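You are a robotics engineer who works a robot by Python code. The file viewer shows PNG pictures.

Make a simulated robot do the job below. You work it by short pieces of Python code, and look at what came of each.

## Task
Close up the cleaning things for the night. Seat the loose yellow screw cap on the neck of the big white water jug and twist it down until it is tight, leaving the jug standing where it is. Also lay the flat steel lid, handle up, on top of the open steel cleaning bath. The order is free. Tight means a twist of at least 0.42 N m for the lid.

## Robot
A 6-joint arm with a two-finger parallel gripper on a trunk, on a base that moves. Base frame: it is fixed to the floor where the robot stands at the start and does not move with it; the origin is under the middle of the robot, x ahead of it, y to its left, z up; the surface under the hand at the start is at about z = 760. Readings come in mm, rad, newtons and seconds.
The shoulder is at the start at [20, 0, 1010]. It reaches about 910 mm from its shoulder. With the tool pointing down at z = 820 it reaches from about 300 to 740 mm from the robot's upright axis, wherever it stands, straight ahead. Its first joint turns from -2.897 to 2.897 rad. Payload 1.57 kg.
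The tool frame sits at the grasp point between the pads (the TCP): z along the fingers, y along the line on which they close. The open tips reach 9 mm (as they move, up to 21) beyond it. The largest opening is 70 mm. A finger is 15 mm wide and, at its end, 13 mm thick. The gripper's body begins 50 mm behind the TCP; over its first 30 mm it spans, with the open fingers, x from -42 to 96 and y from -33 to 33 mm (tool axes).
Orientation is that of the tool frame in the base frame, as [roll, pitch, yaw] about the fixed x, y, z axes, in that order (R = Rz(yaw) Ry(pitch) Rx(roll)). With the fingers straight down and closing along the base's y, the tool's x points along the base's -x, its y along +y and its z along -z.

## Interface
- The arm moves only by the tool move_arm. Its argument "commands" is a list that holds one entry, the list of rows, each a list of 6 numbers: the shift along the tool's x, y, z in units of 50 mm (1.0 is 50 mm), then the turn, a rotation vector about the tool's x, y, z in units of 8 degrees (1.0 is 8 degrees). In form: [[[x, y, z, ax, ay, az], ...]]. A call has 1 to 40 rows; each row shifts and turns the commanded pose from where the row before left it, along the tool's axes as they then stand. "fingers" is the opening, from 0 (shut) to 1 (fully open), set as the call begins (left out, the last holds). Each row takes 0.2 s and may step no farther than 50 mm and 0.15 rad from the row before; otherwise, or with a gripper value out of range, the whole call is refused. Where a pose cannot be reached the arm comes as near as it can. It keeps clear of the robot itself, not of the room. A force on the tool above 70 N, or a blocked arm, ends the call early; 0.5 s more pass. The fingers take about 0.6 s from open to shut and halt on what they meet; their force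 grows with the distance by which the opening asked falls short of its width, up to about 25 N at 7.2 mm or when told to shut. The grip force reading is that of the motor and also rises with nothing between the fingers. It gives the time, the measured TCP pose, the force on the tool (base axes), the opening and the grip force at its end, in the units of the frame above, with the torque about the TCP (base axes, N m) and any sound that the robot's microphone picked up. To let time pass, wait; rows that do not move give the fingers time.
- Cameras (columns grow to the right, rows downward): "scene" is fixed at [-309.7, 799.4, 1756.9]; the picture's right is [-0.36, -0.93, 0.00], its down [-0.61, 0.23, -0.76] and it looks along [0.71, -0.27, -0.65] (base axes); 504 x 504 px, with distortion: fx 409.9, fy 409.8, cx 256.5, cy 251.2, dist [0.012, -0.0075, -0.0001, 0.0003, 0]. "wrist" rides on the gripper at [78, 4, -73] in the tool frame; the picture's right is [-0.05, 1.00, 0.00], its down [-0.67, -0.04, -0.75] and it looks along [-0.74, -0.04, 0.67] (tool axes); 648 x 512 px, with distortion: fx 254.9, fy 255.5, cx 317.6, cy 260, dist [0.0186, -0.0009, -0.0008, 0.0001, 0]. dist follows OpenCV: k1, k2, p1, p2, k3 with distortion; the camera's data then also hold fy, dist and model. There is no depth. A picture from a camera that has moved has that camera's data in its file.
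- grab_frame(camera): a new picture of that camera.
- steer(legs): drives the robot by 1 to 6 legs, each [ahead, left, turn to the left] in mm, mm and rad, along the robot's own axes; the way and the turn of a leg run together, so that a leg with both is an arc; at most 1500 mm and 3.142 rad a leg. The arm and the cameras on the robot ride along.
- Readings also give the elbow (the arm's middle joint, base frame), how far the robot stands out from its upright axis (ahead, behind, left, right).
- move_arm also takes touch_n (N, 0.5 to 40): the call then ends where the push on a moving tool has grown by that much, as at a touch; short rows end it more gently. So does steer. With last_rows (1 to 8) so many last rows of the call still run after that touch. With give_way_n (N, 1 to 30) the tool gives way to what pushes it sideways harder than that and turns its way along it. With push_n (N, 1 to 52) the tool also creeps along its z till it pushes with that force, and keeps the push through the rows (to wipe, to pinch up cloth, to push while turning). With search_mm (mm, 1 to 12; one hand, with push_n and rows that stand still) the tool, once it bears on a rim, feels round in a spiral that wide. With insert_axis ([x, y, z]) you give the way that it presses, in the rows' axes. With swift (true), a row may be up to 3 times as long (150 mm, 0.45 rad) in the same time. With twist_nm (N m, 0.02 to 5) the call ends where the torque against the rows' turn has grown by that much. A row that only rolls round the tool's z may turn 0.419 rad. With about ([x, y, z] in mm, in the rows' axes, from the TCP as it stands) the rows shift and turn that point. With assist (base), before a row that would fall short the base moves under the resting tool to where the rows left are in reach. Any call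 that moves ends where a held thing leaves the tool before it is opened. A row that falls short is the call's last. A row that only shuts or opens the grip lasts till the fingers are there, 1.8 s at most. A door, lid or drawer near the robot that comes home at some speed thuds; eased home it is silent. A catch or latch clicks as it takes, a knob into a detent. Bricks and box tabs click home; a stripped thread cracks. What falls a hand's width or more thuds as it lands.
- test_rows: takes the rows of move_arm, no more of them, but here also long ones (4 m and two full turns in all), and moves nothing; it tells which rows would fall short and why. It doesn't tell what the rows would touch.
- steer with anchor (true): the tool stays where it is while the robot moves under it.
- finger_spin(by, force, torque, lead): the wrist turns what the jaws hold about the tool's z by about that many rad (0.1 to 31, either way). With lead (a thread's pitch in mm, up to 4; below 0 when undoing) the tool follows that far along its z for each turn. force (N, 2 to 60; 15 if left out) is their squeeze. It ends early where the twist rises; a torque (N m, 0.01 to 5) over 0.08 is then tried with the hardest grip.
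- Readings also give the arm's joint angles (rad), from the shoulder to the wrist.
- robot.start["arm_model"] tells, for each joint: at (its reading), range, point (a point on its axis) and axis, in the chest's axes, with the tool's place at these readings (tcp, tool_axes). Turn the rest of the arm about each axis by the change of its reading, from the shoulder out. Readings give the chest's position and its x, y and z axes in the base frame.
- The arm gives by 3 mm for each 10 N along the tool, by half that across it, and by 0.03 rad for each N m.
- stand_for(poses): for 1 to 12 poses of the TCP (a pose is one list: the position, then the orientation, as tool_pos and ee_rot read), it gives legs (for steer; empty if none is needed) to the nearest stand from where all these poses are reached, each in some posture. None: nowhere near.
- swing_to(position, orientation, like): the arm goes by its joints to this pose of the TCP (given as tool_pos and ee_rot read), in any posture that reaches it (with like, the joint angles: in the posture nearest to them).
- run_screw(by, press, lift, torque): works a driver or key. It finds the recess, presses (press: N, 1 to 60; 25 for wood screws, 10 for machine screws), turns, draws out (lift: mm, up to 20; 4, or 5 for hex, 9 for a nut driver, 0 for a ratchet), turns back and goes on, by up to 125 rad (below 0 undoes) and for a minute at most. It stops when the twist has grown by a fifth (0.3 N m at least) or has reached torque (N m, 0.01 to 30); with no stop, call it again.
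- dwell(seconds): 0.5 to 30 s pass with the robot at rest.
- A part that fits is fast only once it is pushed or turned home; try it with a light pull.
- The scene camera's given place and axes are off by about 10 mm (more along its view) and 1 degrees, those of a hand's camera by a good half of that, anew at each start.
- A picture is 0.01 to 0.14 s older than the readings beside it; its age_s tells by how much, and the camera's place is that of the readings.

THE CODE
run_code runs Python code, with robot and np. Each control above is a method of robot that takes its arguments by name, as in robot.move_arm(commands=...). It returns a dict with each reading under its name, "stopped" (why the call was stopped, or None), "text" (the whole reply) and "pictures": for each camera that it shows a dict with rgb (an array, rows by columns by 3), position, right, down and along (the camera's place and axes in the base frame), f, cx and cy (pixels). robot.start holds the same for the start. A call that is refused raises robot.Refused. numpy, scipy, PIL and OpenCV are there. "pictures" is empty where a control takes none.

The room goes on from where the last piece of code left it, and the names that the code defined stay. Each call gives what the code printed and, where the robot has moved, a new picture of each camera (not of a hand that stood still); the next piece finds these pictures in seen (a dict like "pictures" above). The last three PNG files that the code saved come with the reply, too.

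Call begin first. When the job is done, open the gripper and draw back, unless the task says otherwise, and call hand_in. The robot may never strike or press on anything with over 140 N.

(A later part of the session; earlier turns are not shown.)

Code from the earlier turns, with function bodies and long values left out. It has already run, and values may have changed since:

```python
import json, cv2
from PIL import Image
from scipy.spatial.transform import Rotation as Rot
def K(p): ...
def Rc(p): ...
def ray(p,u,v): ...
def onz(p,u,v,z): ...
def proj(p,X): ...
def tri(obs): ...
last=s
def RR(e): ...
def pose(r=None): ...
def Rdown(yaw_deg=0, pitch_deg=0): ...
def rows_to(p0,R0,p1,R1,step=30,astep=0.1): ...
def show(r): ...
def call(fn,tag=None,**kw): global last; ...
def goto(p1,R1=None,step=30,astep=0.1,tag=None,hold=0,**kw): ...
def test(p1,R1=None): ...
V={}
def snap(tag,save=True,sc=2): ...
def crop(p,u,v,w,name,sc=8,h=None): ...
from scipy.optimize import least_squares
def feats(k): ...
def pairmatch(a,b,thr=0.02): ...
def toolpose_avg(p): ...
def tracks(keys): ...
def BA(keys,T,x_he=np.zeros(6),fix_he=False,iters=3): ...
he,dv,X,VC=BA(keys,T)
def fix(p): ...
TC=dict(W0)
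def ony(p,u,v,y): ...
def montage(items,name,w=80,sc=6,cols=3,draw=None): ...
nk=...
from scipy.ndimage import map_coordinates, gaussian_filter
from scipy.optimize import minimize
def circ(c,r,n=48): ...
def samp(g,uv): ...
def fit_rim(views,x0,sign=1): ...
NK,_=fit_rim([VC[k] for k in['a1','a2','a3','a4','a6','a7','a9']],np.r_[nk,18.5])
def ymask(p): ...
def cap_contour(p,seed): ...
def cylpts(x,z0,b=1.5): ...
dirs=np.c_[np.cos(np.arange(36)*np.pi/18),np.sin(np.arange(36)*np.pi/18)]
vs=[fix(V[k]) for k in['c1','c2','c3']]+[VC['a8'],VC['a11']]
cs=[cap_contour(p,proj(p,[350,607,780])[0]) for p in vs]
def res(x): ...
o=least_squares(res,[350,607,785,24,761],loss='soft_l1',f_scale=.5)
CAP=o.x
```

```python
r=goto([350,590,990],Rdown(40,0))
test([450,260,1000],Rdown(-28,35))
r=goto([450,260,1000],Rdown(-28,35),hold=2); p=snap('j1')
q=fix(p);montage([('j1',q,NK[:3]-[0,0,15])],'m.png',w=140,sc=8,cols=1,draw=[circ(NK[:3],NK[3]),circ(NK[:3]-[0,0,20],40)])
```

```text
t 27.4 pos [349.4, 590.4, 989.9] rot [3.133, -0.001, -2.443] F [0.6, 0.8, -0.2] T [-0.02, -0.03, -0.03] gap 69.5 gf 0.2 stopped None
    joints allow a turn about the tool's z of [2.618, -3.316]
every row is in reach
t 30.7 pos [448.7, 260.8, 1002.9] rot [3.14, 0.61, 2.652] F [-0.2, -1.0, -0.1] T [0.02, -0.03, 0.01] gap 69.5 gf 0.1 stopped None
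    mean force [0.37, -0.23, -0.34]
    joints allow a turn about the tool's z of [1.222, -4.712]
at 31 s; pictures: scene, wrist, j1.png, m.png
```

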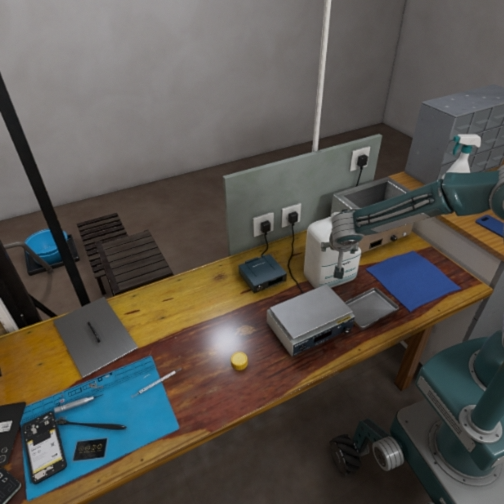

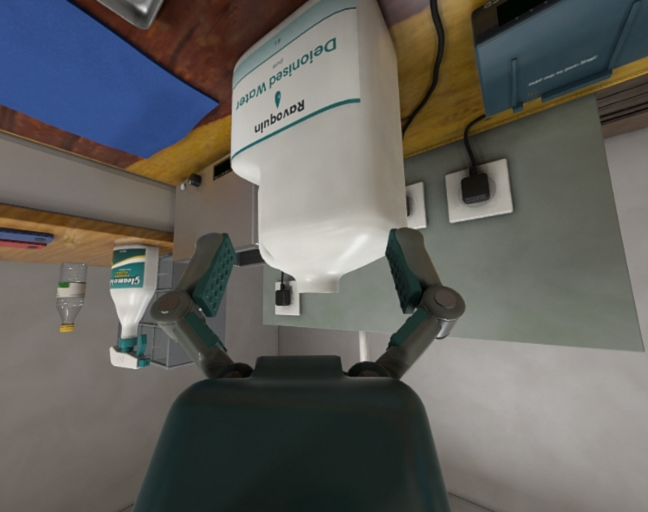

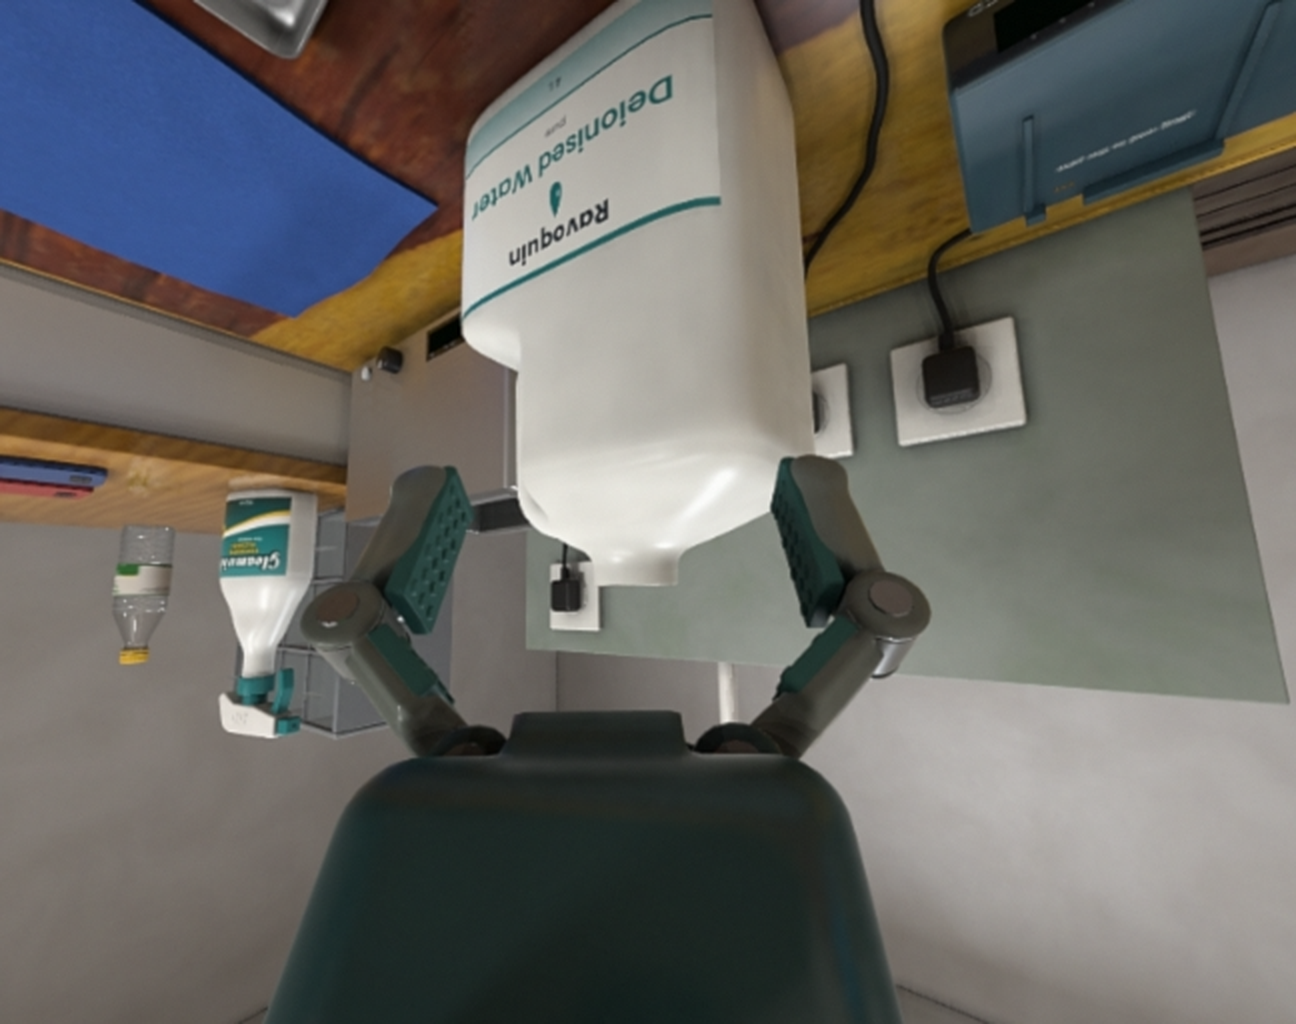

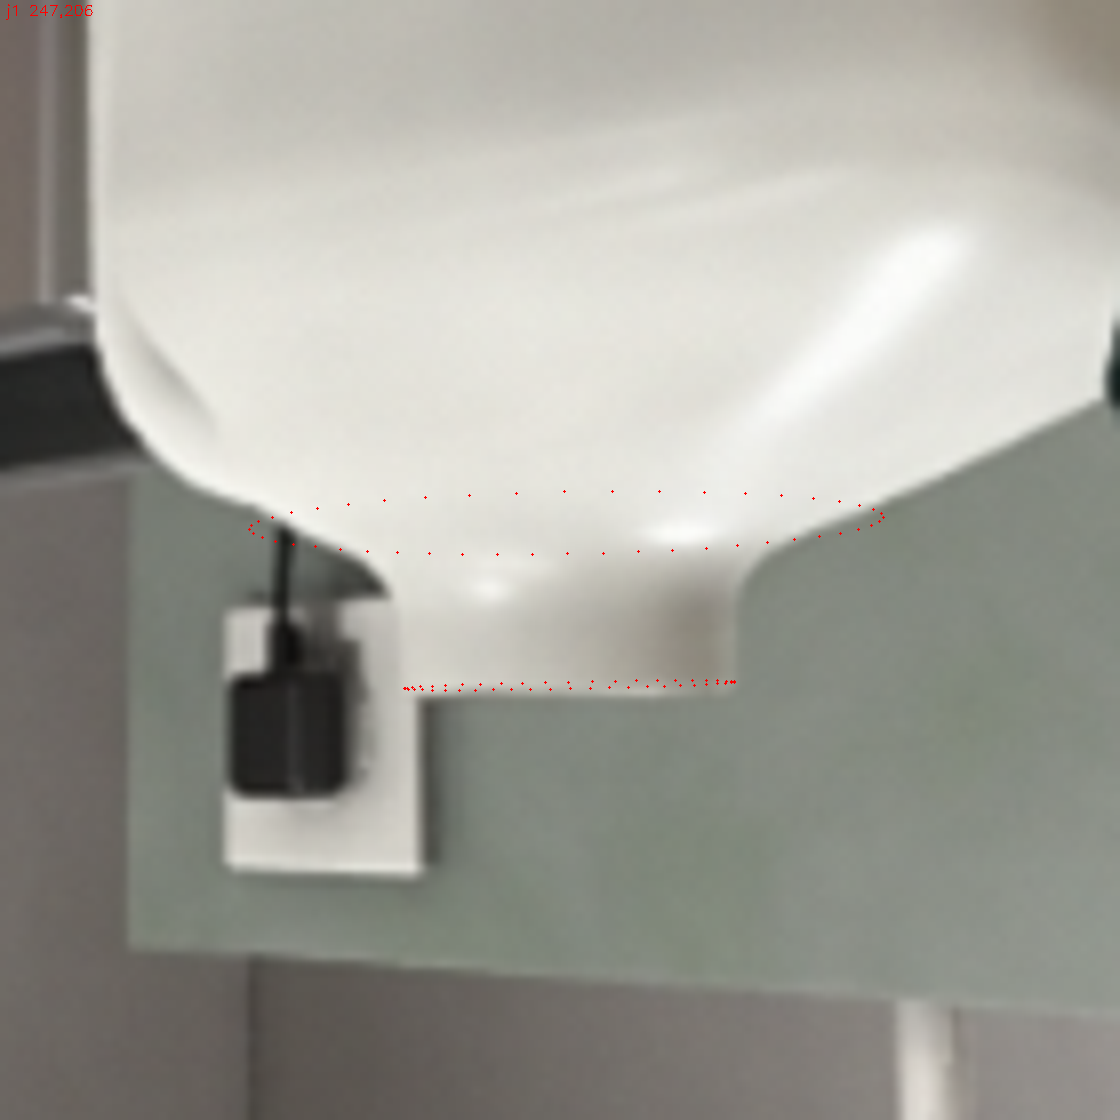

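```python
r=goto([400,400,1010],Rdown(10,10))
r=goto([351,606.5,900],Rdown(60,0))
r=goto([351,606.5,815],Rdown(60,0),hold=3,fingers=0.66); p=snap('c4')
```

```text
t 32.8 pos [399.4, 398.3, 1006.8] rot [-3.135, 0.171, -2.965] F [0.5, 0.4, 1.3] T [0.01, 0.0, 0.0] gap 69.5 gf 0.1 stopped None
    joints allow a turn about the tool's z of [2.269, -3.665]
t 35.1 pos [354.9, 608.3, 898.7] rot [-3.137, 0.003, -2.099] F [1.0, 0.0, 0.3] T [0.0, -0.03, -0.01] gap 69.5 gf 0.2 stopped None
    joints allow a turn about the tool's z of [2.967, -2.967]
t 36.5 pos [348.5, 605.4, 815.0] rot [3.138, -0.002, -2.091] F [-0.1, 0.3, 0.2] T [-0.02, 0.01, -0.01] gap 45.4 gf 0.1 stopped None
    mean force [0.13, 0.4, -0.03]
    joints allow a turn about the tool's z of [2.967, -2.967]
at 37 s; pictures: scene, wrist, c4.png
```

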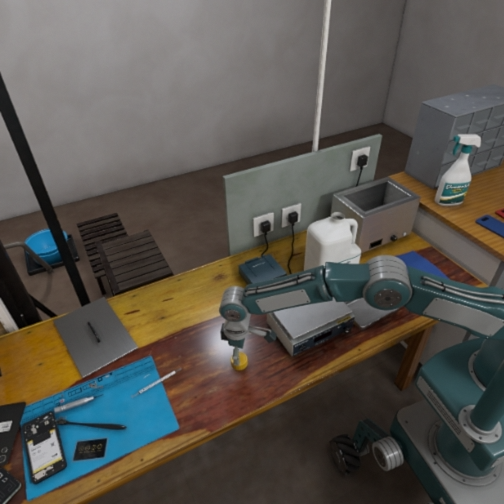

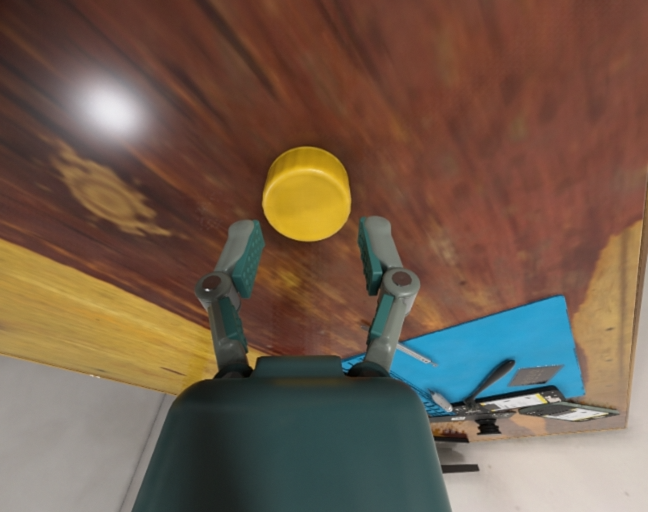

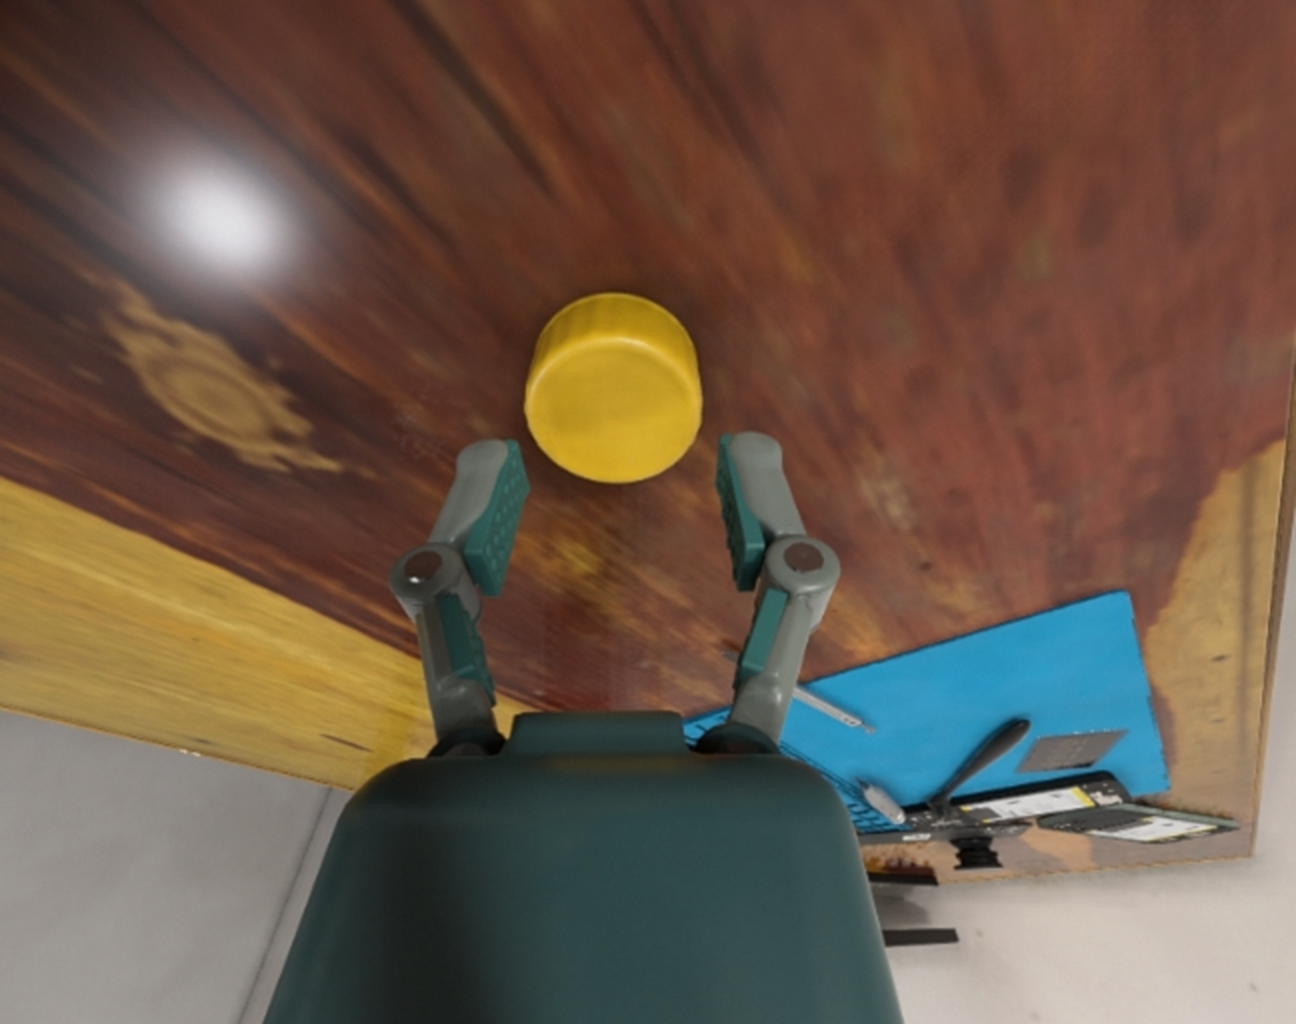

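```python
for (l,r_) in [((516,441),(722,436)),((529,488),(716,484))]:
    print(ony(TC,l[0]/2-.25,l[1]/2-.25,-22.7-.6),ony(TC,r_[0]/2-.25,r_[1]/2-.25,22.7-.6))
def meas(r=None):
    r=r or last
    t,R=pose(r)
    if 'wrist' in r.get('pictures',{}):
        p=dict(r['pictures']['wrist']);p['tp']=t;p['tR']=R;return toolpose_avg(p)
    return t,R
CMD=list(meas())
def go(p1,R1=None,step=30,astep=0.1,hold=1,blend=0.35,**kw):
    p0,R0=CMD
    if R1 is None: R1=R0
    p1=np.array(p1,float)
    rows=rows_to(p0,R0,p1,R1,step,astep)+[[0.]*6]*hold
    assert len(rows)<=40,len(rows)
    r=call('move_arm',commands=[rows],**kw)
    t,R=meas(r)
    b=1 if (r['stopped'] or np.linalg.norm(t-p1)>6) else blend
    CMD[0]=p1+(t-p1)*b;CMD[1]=R1@Rot.from_rotvec(Rot.from_matrix(R1.T@R).as_rotvec()*b).as_matrix()
    print('   meas',t,'err',t-p1,'tilt(deg)',np.degrees(R[:2,2]))
    return r
r=go([330,570,795],Rdown(60))
r=go([330,570,768],Rdown(60),step=2,touch_n=2.5,hold=0)
```

```text
[  5.76 -23.3   16.1 ] [15.75 22.1   2.83]
[ -9.39 -23.3   16.33] [ 1.49 22.1   4.35]
t 38.0 pos [330.9, 570.8, 797.8] rot [3.14, 0.002, -2.097] F [-0.5, 0.5, 1.0] T [-0.01, -0.01, 0.01] gap 45.4 gf 0.1 stopped None
    joints allow a turn about the tool's z of [2.967, -2.967]
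   meas [330.9 570.8 797.8] err [0.9 0.8 2.8] tilt(deg) [-0.02  0.14]
t 40.9 pos [330.7, 572.7, 776.5] rot [3.14, 0.002, -2.097] F [-0.7, -0.4, 0.1] T [0.01, 0.01, 0.03] gap 45.4 gf 0.4 stopped stopped in row 12: the force on the tool changed by as much as was asked; the commanded pose now lies on the row's line, as far along as the tool got
    joints allow a turn about the tool's z of [2.967, -2.967]
    stopped in row 12 the force on the tool changed by as much as was asked; the commanded pose now lies on the row's line, as far along as the tool got
   meas [330.7 572.7 776.5] err [0.7 2.7 8.5] tilt(deg) [-0.02  0.14]
at 41 s; pictures: scene, wrist
```

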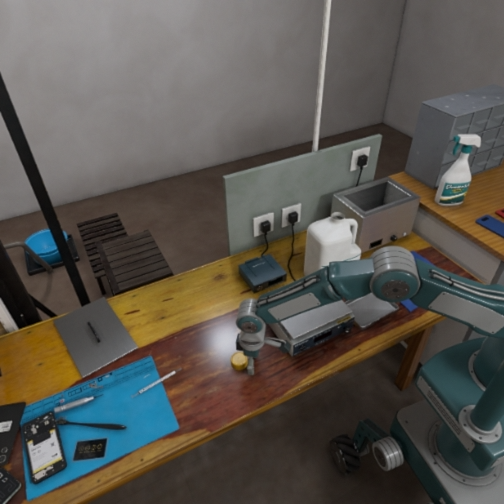

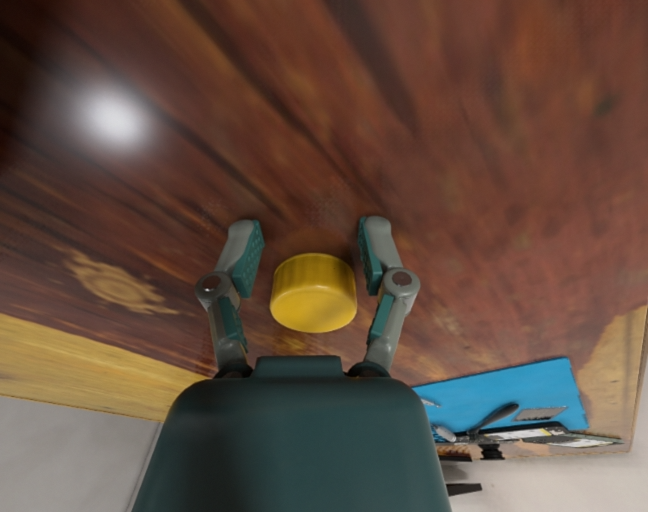

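```python
print(list(last['pictures']))
def snap(tag,save=True,sc=2):
    r=robot.grab_frame(camera='wrist'); p=r['pictures']['wrist']
    p['tp'],p['tR']=pose(r) if 'tool_pos' in r else pose()
    V[tag]=p
    if save: Image.fromarray(p['rgb']).resize((648*sc,512*sc),Image.LANCZOS).save(f'{tag}.png')
    print('snap',tag,'tool_pos' in r,p['tp'],toolpose_avg(p)[0])
    return fix(p)
CMD[0]=np.array([330.5,571,776.5])
r=go([330.5,571,812],Rdown(60),hold=0)
r=go([351,606.5,812],Rdown(60),fingers=0.9)
r=go([351,606.5,783.5],Rdown(60),step=6,hold=2)
p=snap('c5')
def capfit(p,z0=760,z1=782.6,seed=None):
    c=cap_contour(p,proj(p,seed if seed is not None else [351,606.5,780])[0])
    o=least_squares(lambda x:(proj(p,cylpts([x[0],x[1],z1,23.3],z0))@dirs.T).max(0)-(c@dirs.T).max(0),[351,606.5],loss='soft_l1',f_scale=.5)
    return o.x,np.abs(o.fun).mean()
x,e=capfit(p);print(x,e,'in tool',p['tR'].T@(np.r_[x,782.6]-p['tp']))
```

```text
[]
t 41.7 pos [331.1, 572.7, 813.7] rot [3.14, 0.002, -2.097] F [-0.7, -0.4, 0.2] T [0.02, -0.04, -0.01] gap 45.4 gf 0.0 stopped None
    joints allow a turn about the tool's z of [2.967, -2.967]
   meas [331.1 572.7 813.7] err [0.6 1.7 1.7] tilt(deg) [-0.02  0.14]
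t 42.7 pos [352.7, 606.6, 811.7] rot [3.14, 0.001, -2.097] F [0.8, -0.4, 0.8] T [-0.03, 0.01, 0.0] gap 63.0 gf 0.1 stopped None
    joints allow a turn about the tool's z of [2.967, -2.967]
   meas [352.7 606.6 811.7] err [ 1.7  0.1 -0.3] tilt(deg) [-0.05  0.1 ]
t 44.3 pos [351.4, 606.7, 783.3] rot [3.14, 0.001, -2.097] F [0.4, -0.1, 0.6] T [0.01, -0.01, 0.0] gap 63.0 gf 0.0 stopped None
    mean force [-0.13, 0.57, -0.24]
    joints allow a turn about the tool's z of [2.967, -2.967]
   meas [351.4 606.7 783.3] err [ 0.4  0.2 -0.2] tilt(deg) [-0.05  0.1 ]
snap c5 False [351.4 606.7 783.3] [351.32 605.85 783.  ]
[350.95 606.22] 0.4979673345095793 in tool [-0.13  0.5   0.4 ]
at 44 s; pictures: scene, wrist, c5.png
```

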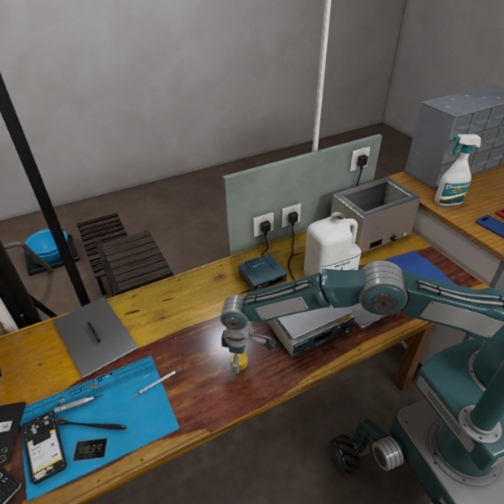

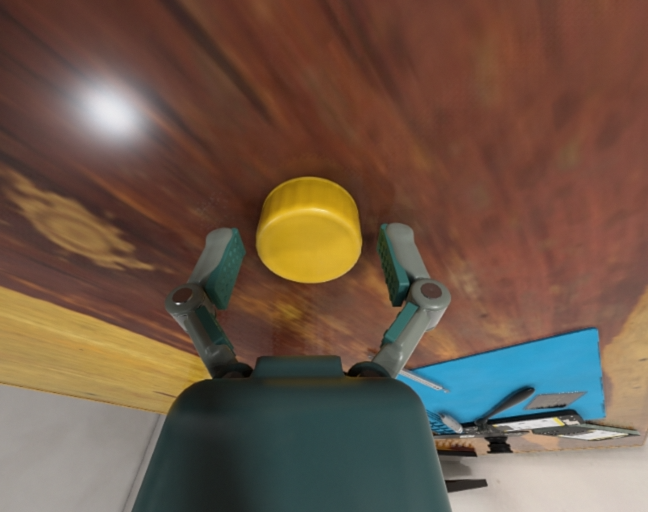

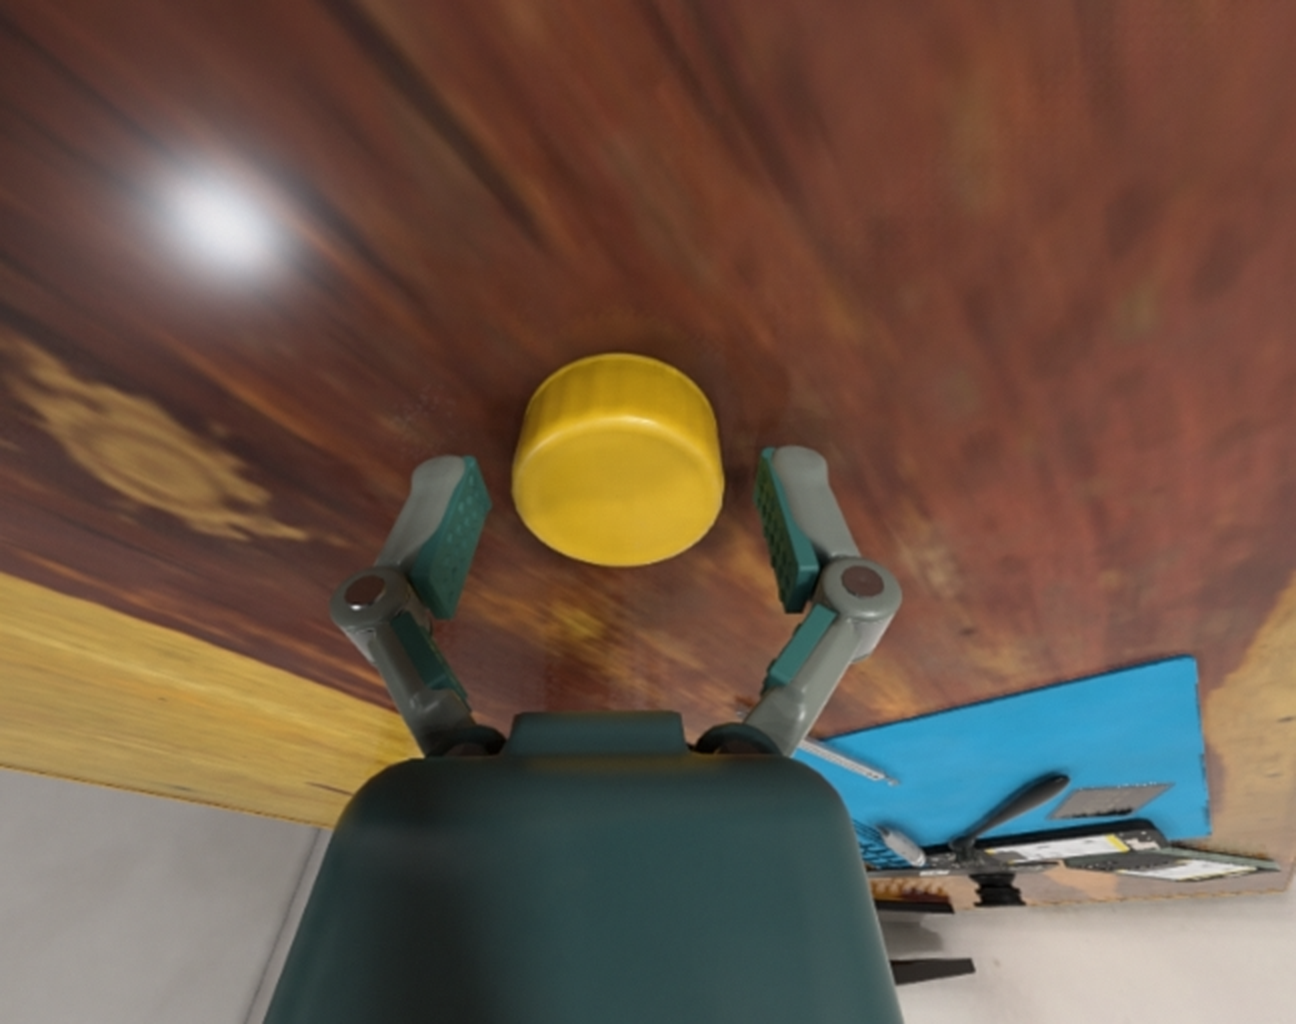

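```python
Z6=[0.]*6
r=call('move_arm',commands=[[Z6]*2],fingers=0.7)
r=call('move_arm',commands=[[Z6]*5],fingers=0.0)
p=snap('c6',save=False)
r=go([351,606.5,830],Rdown(60),step=8,hold=2)
p=snap('c7')
def cap_in_hand(p):
    q=dict(TC);q['rgb']=p['rgb']
    c=cap_contour(q,proj(q,[0,0,0])[0])
    return q,c
for k in['c5','c6','c7']:
    q,c=cap_in_hand(V[k]);print(k,c.min(0),c.max(0),c.mean(0))
```

```text
t 45.1 pos [351.0, 606.7, 783.4] rot [-3.132, 0.001, -2.096] F [0.2, -0.3, -0.8] T [0.01, -0.02, 0.02] gap 48.7 gf 0.1 stopped None
    mean force [-0.47, 0.18, 0.01]
    joints allow a turn about the tool's z of [2.967, -2.967]
t 46.5 pos [351.0, 606.7, 783.7] rot [-3.134, -0.006, -2.098] F [0.2, 0.6, 0.4] T [-0.02, 0.03, 0.03] gap 47.7 gf 24.8 stopped None
    mean force [-0.15, -0.2, 0.14]
    joints allow a turn about the tool's z of [2.967, -2.967]
snap c6 False [351.  606.7 783.7] [350.56 606.48 784.35]
t 48.2 pos [349.3, 606.2, 831.8] rot [-3.134, -0.006, -2.098] F [0.5, -0.4, 0.1] T [0.02, 0.01, -0.06] gap 47.7 gf 24.6 stopped None
    mean force [-0.12, -0.3, 0.17]
    joints allow a turn about the tool's z of [2.967, -2.967]
   meas [349.3 606.2 831.8] err [-1.7 -0.3  1.8] tilt(deg) [ 0.2  -0.52]
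snap c7 False [349.3 606.2 831.8] [349.24 605.75 831.04]
c5 [256.62 176.62] [361.12 282.38] [309.27 230.51]
c6 [256.88 176.12] [361.12 282.12] [309.25 230.11]
c7 [257.12 175.62] [360.88 282.38] [309.22 229.88]
at 48 s; pictures: scene, wrist, c7.png
```

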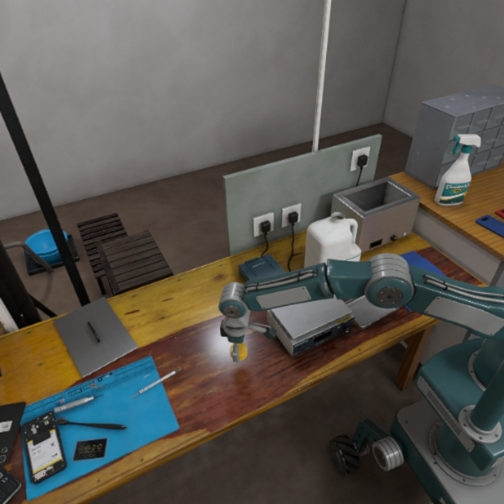

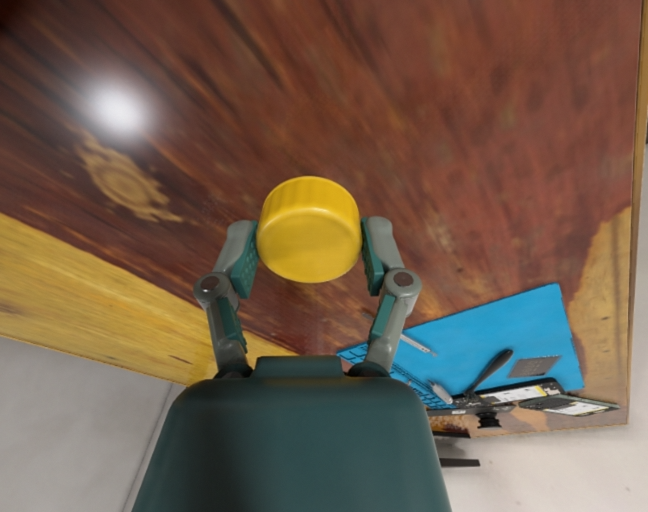

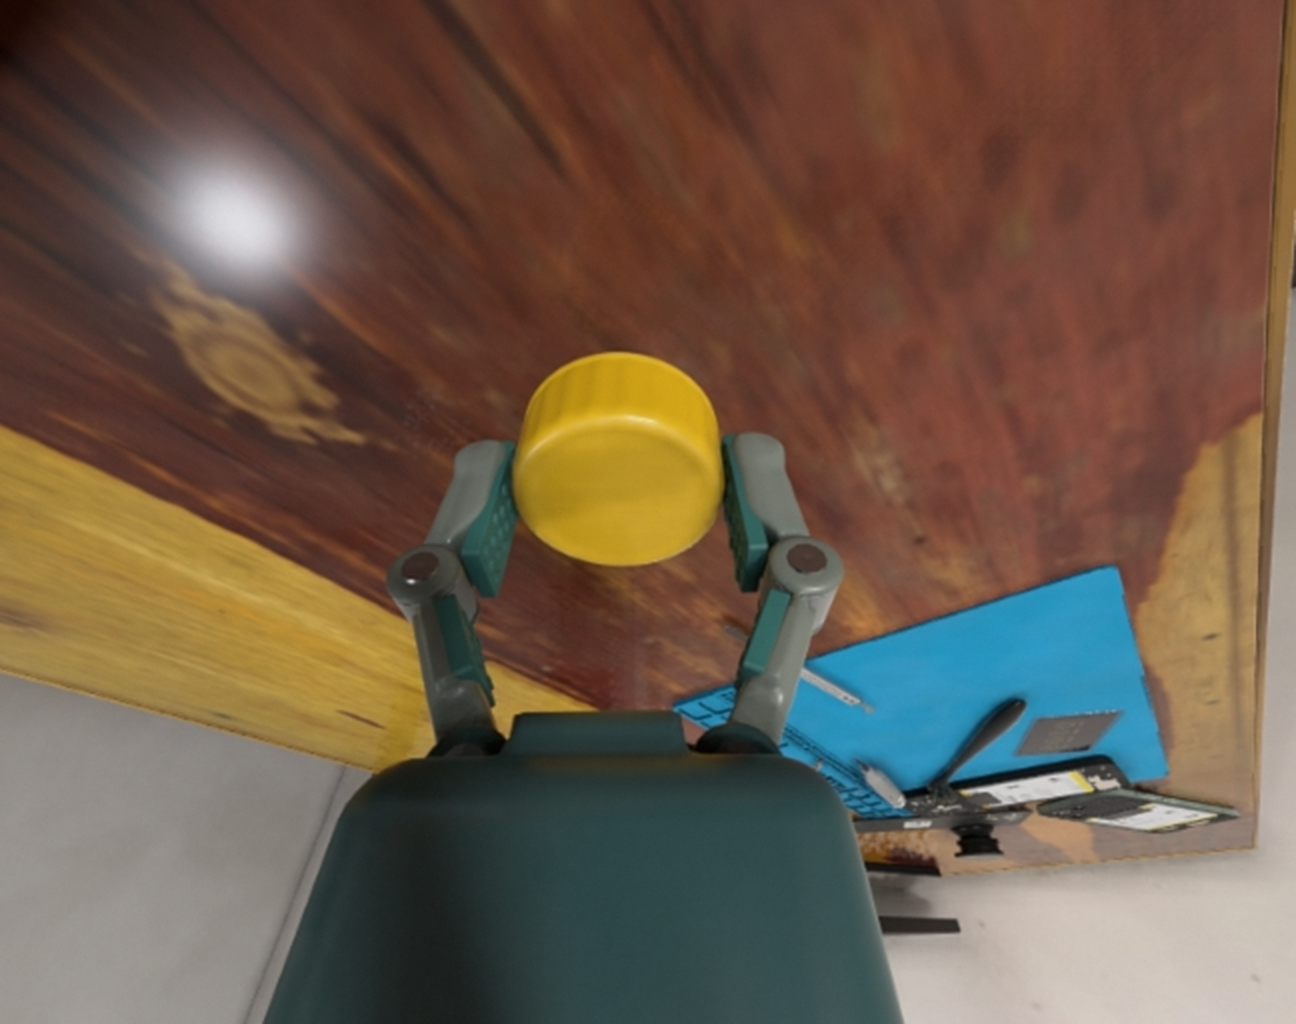

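```python
r=go([370,560,1000],Rdown(60),hold=0)
r=go([450,420,1100],Rdown(90),hold=0)
test([580.3,188.9,1090],Rdown(165))
r=go([580.3,188.9,1090],Rdown(165),hold=2)
p=snap('n1')
x,_=fit_rim([p],NK.copy());print(x,_)
montage([('n1',p,NK[:3])],'m.png',w=140,sc=7,cols=1,draw=[circ(NK[:3],NK[3])])
```

```text
t 49.9 pos [370.2, 557.7, 998.4] rot [-3.134, 0.003, -2.087] F [-0.3, -0.2, 0.6] T [-0.01, 0.01, -0.03] gap 46.1 gf 22.5 stopped None
    joints allow a turn about the tool's z of [2.967, -2.967]
   meas [370.2 557.7 998.4] err [ 0.2 -2.3 -1.6] tilt(deg) [ 0.46 -0.07]
t 51.8 pos [448.4, 419.6, 1100.8] rot [-3.141, 0.005, -1.566] F [0.0, -0.9, -0.1] T [0.04, -0.02, 0.01] gap 46.1 gf 22.8 stopped None
    joints allow a turn about the tool's z of [3.665, -2.094]
   meas [ 448.4  419.6 1100.8] err [-1.6 -0.4  0.8] tilt(deg) [0.03 0.29]
every row is in reach
t 55.1 pos [577.8, 188.5, 1090.5] rot [3.138, 0.003, -0.26] F [-0.5, -0.2, -0.3] T [0.02, -0.01, -0.04] gap 46.1 gf 22.7 stopped None
    mean force [0.5, -0.15, -0.29]
    joints allow a turn about the tool's z of [5.411, -0.349]
   meas [ 577.8  188.5 1090.5] err [-2.5 -0.4  0.5] tilt(deg) [-0.22 -0.15]
snap n1 False [ 577.8  188.5 1090.5] [ 578.88  188.22 1090.43]
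[ 579.54  187.35 1018.19   20.52] -60.372840989913655
at 55 s; pictures: scene, wrist, n1.png, m.png
```

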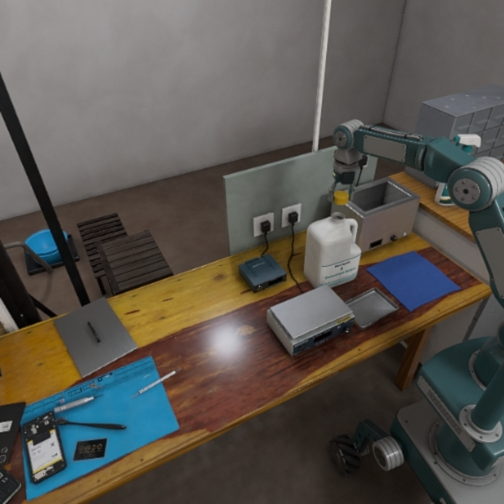

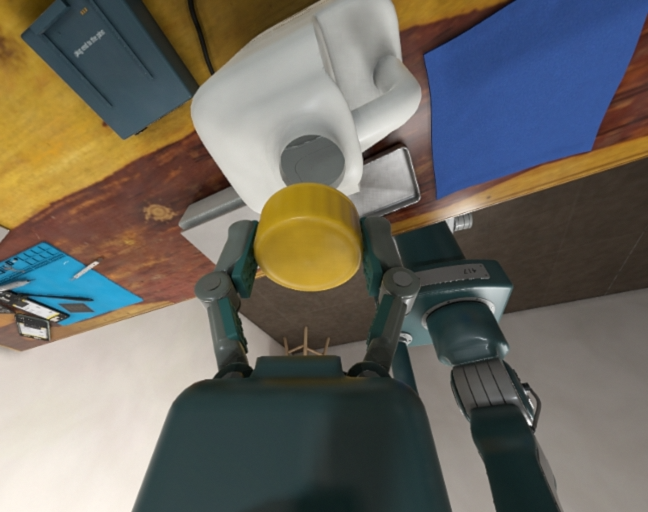

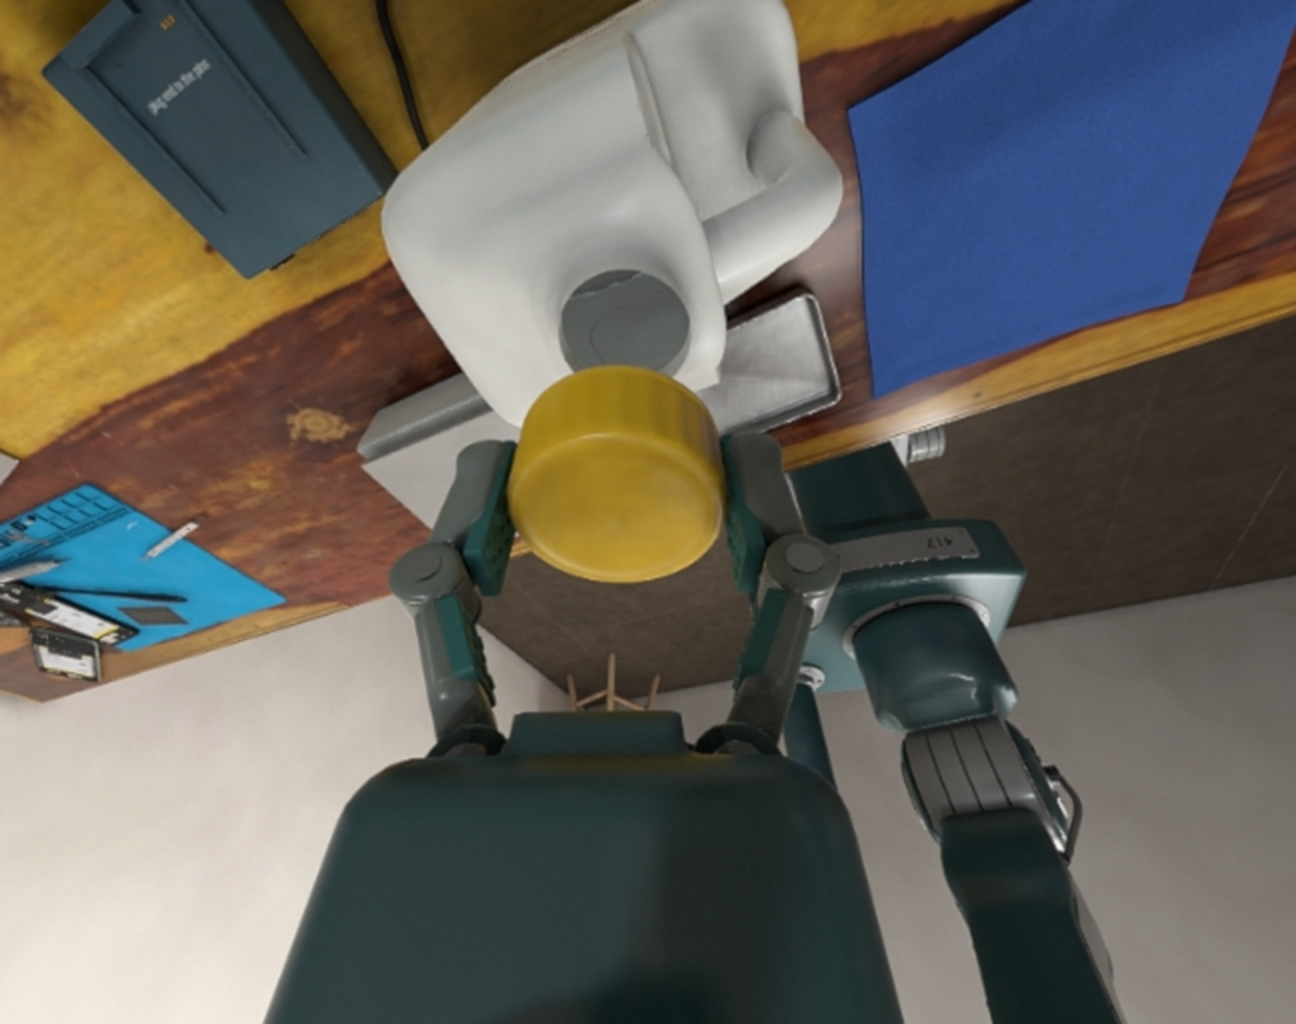

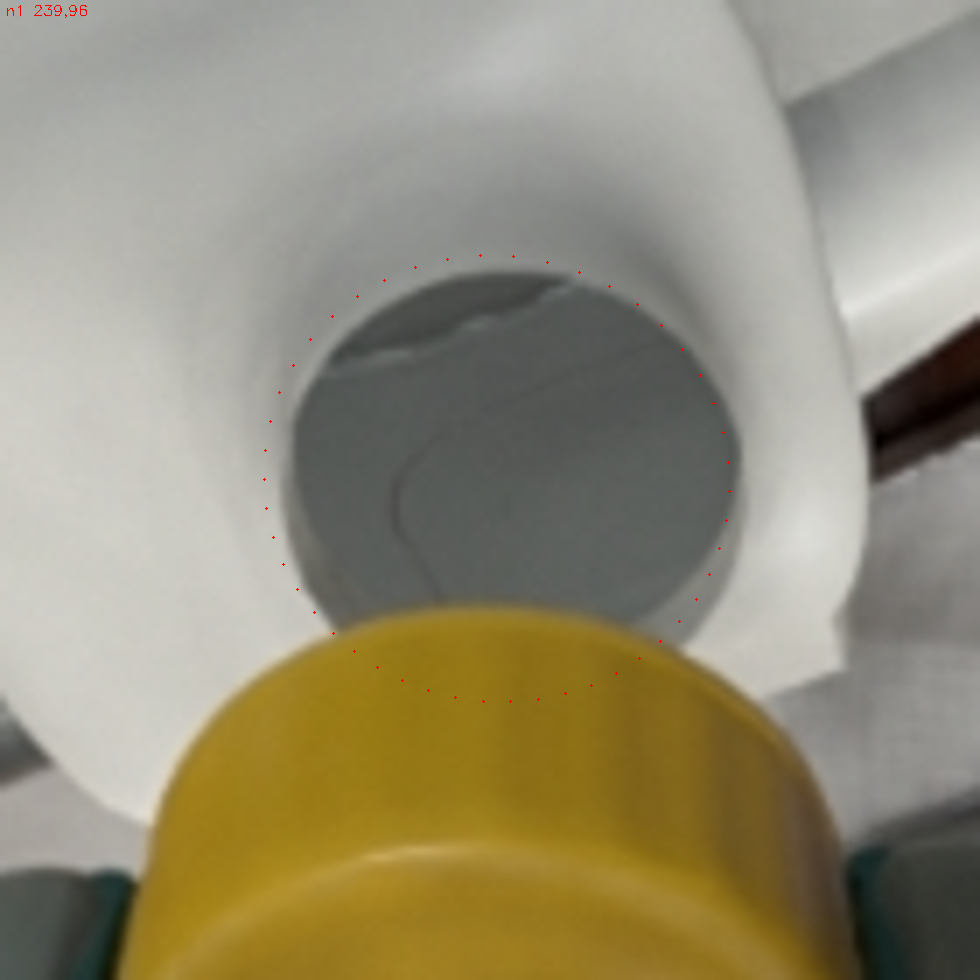

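```python
def cyl_tool(x,rad=23.3,h=22.6,b=1.5):
    # x: top-centre in tool frame (3), tilt about x,y (deg)
    P=np.vstack([circ([0,0,h],rad,72),circ([0,0,b],rad,72),circ([0,0,0],rad-b,72)])
    return (P-[0,0,8])@Rot.from_rotvec(np.radians([x[3],x[4],0])).as_matrix().T+[0,0,8]+x[:3]
def cap_contour2(p,seed):
    rgb=p['rgb'].astype(float);g=rgb[...,1]-rgb[...,2]
    up=cv2.resize(g,None,fx=4,fy=4,interpolation=cv2.INTER_CUBIC)
    ref=np.percentile(g[int(seed[1])-60:int(seed[1])+20,int(seed[0])-25:int(seed[0])+25],30)
    m=(up>0.55*ref).astype(np.uint8);m=cv2.morphologyEx(m,cv2.MORPH_OPEN,np.ones((25,25),np.uint8))
    n,l=cv2.connectedComponents(m);i=l[int(seed[1]*4),int(seed[0]*4)]
    c=max(cv2.findContours((l==i).astype(np.uint8),cv2.RETR_EXTERNAL,cv2.CHAIN_APPROX_NONE)[0],key=len)[:,0]
    return (c+.5)/4-.5
def inhand(k,free=True):
    q=dict(TC);q['rgb']=V[k]['rgb'];c=cap_contour2(q,[309,252])
    f=lambda x:(proj(q,cyl_tool(x if free else np.r_[x,0,0]))@dirs.T).max(0)-(c@dirs.T).max(0)
    o=least_squares(f,np.zeros(5 if free else 3)+.1,loss='soft_l1',f_scale=.3)
    print(k,o.x,np.abs(o.fun).mean(),c.min(0),c.max(0));return o.x
for k in['c5','c6','c7','n1']:
    inhand(k);inhand(k,False)
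ims=[np.array(Image.fromarray(V[k]['rgb']).crop((230,160,390,310)).resize((800,750),Image.BICUBIC)) for k in['c7','n1']]
Image.fromarray(np.hstack(ims)).save('m.png')
```

```text
c5 [-0.78  0.56  1.67  1.31 -1.93] 0.35652411613111634 [257.12 176.88] [360.88 282.38]
c5 [-0.79  0.43  1.34] 0.3979829650476051 [257.12 176.88] [360.88 282.38]
c6 [-0.51  0.69  1.82  1.75 -2.68] 0.5347171810319344 [257.38 176.12] [360.62 282.12]
c6 [-0.49  0.56  1.3 ] 0.578623133209401 [257.38 176.12] [360.62 282.12]
c7 [-0.08  0.78  1.53  2.46 -2.81] 0.6868855087113422 [257.38 175.62] [360.62 282.12]
c7 [-0.03  0.56  0.93] 0.742479288354176 [257.38 175.62] [360.62 282.12]
n1 [-0.54 -0.   -3.99  0.58 -1.41] 0.7739481849525669 [254.12 182.62] [359.38 290.88]
n1 [-0.5  -0.01 -4.27] 0.8039915198968315 [254.12 182.62] [359.38 290.88]
at 55 s; pictures: m.png
```

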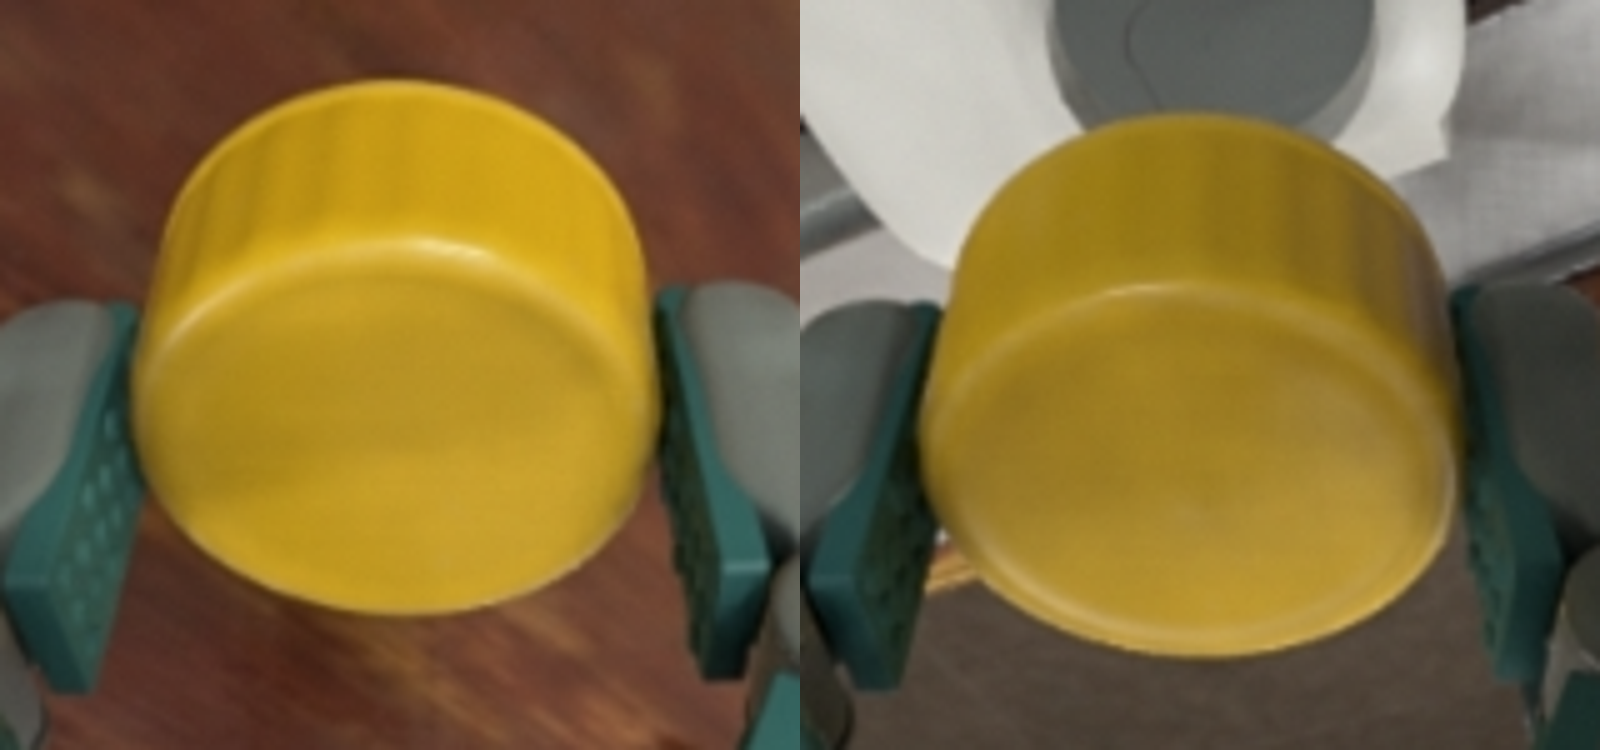

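```python
def neck_xy(p,z=1016.6,rad=20.7,x0=None):
    g=gaussian_filter(p['rgb'].astype(float)[...,2],0.6)
    yel=cv2.dilate(((p['rgb'][...,1].astype(int)-p['rgb'][...,2])>35).astype(np.uint8),np.ones((7,7),np.uint8)).astype(float)
    def f(x):
        a=proj(p,circ([x[0],x[1],z],rad+.5,120));b=proj(p,circ([x[0],x[1],z],rad-.5,120))
        return -(np.tanh((samp(g,a)-samp(g,b))/30)*(samp(yel,b)<.1)).sum()
    best=min(((f([NK[0]+i,NK[1]+j]),i,j) for i in np.arange(-4,4.1,.5) for j in np.arange(-4,4.1,.5)))
    x0=np.array([NK[0]+best[1],NK[1]+best[2]])
    r=minimize(f,x0,method='Nelder-Mead',options=dict(initial_simplex=np.vstack([x0,x0+np.eye(2)*.4])))
    print('neck',r.x,r.fun,'in tool',p['tR'].T@(np.r_[r.x,z]-p['tp']),'rel',r.x-p['tp'][:2]);return r.x
neck_xy(fix(V['n1']))
r=go([579.8,188,1068],Rdown(165),step=8,hold=2)
p=snap('n2',save=False);x=neck_xy(p);inhand('n2',False)
montage([('n2',p,NK[:3]+[0,0,15])],'m.png',w=160,sc=6,cols=1,draw=[circ([x[0],x[1],1016.6],20.7)])
```

```text
neck [578.72 187.63] -67.63447576428074 in tool [ 0.17  0.35 73.83] rel [-0.15 -0.58]
t 56.2 pos [580.4, 187.9, 1068.7] rot [3.138, 0.003, -0.262] F [0.4, 0.3, 0.7] T [-0.01, -0.01, -0.01] gap 46.1 gf 23.0 stopped None
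    mean force [-0.06, -0.13, -0.14]
    joints allow a turn about the tool's z of [5.411, -0.349]
   meas [ 580.4  187.9 1068.7] err [ 0.6 -0.1  0.7] tilt(deg) [-0.22 -0.15]
snap n2 False [ 580.4  187.9 1068.7] [ 580.83  187.85 1068.34]
neck [579.61 187.17] -48.89845724259676 in tool [-0.87  0.79 51.74] rel [-1.22 -0.69]
n2 [-0.48  0.05 -4.32] 0.9586937934638827 [254.12 182.62] [359.62 290.88]
at 56 s; pictures: scene, wrist, m.png
```

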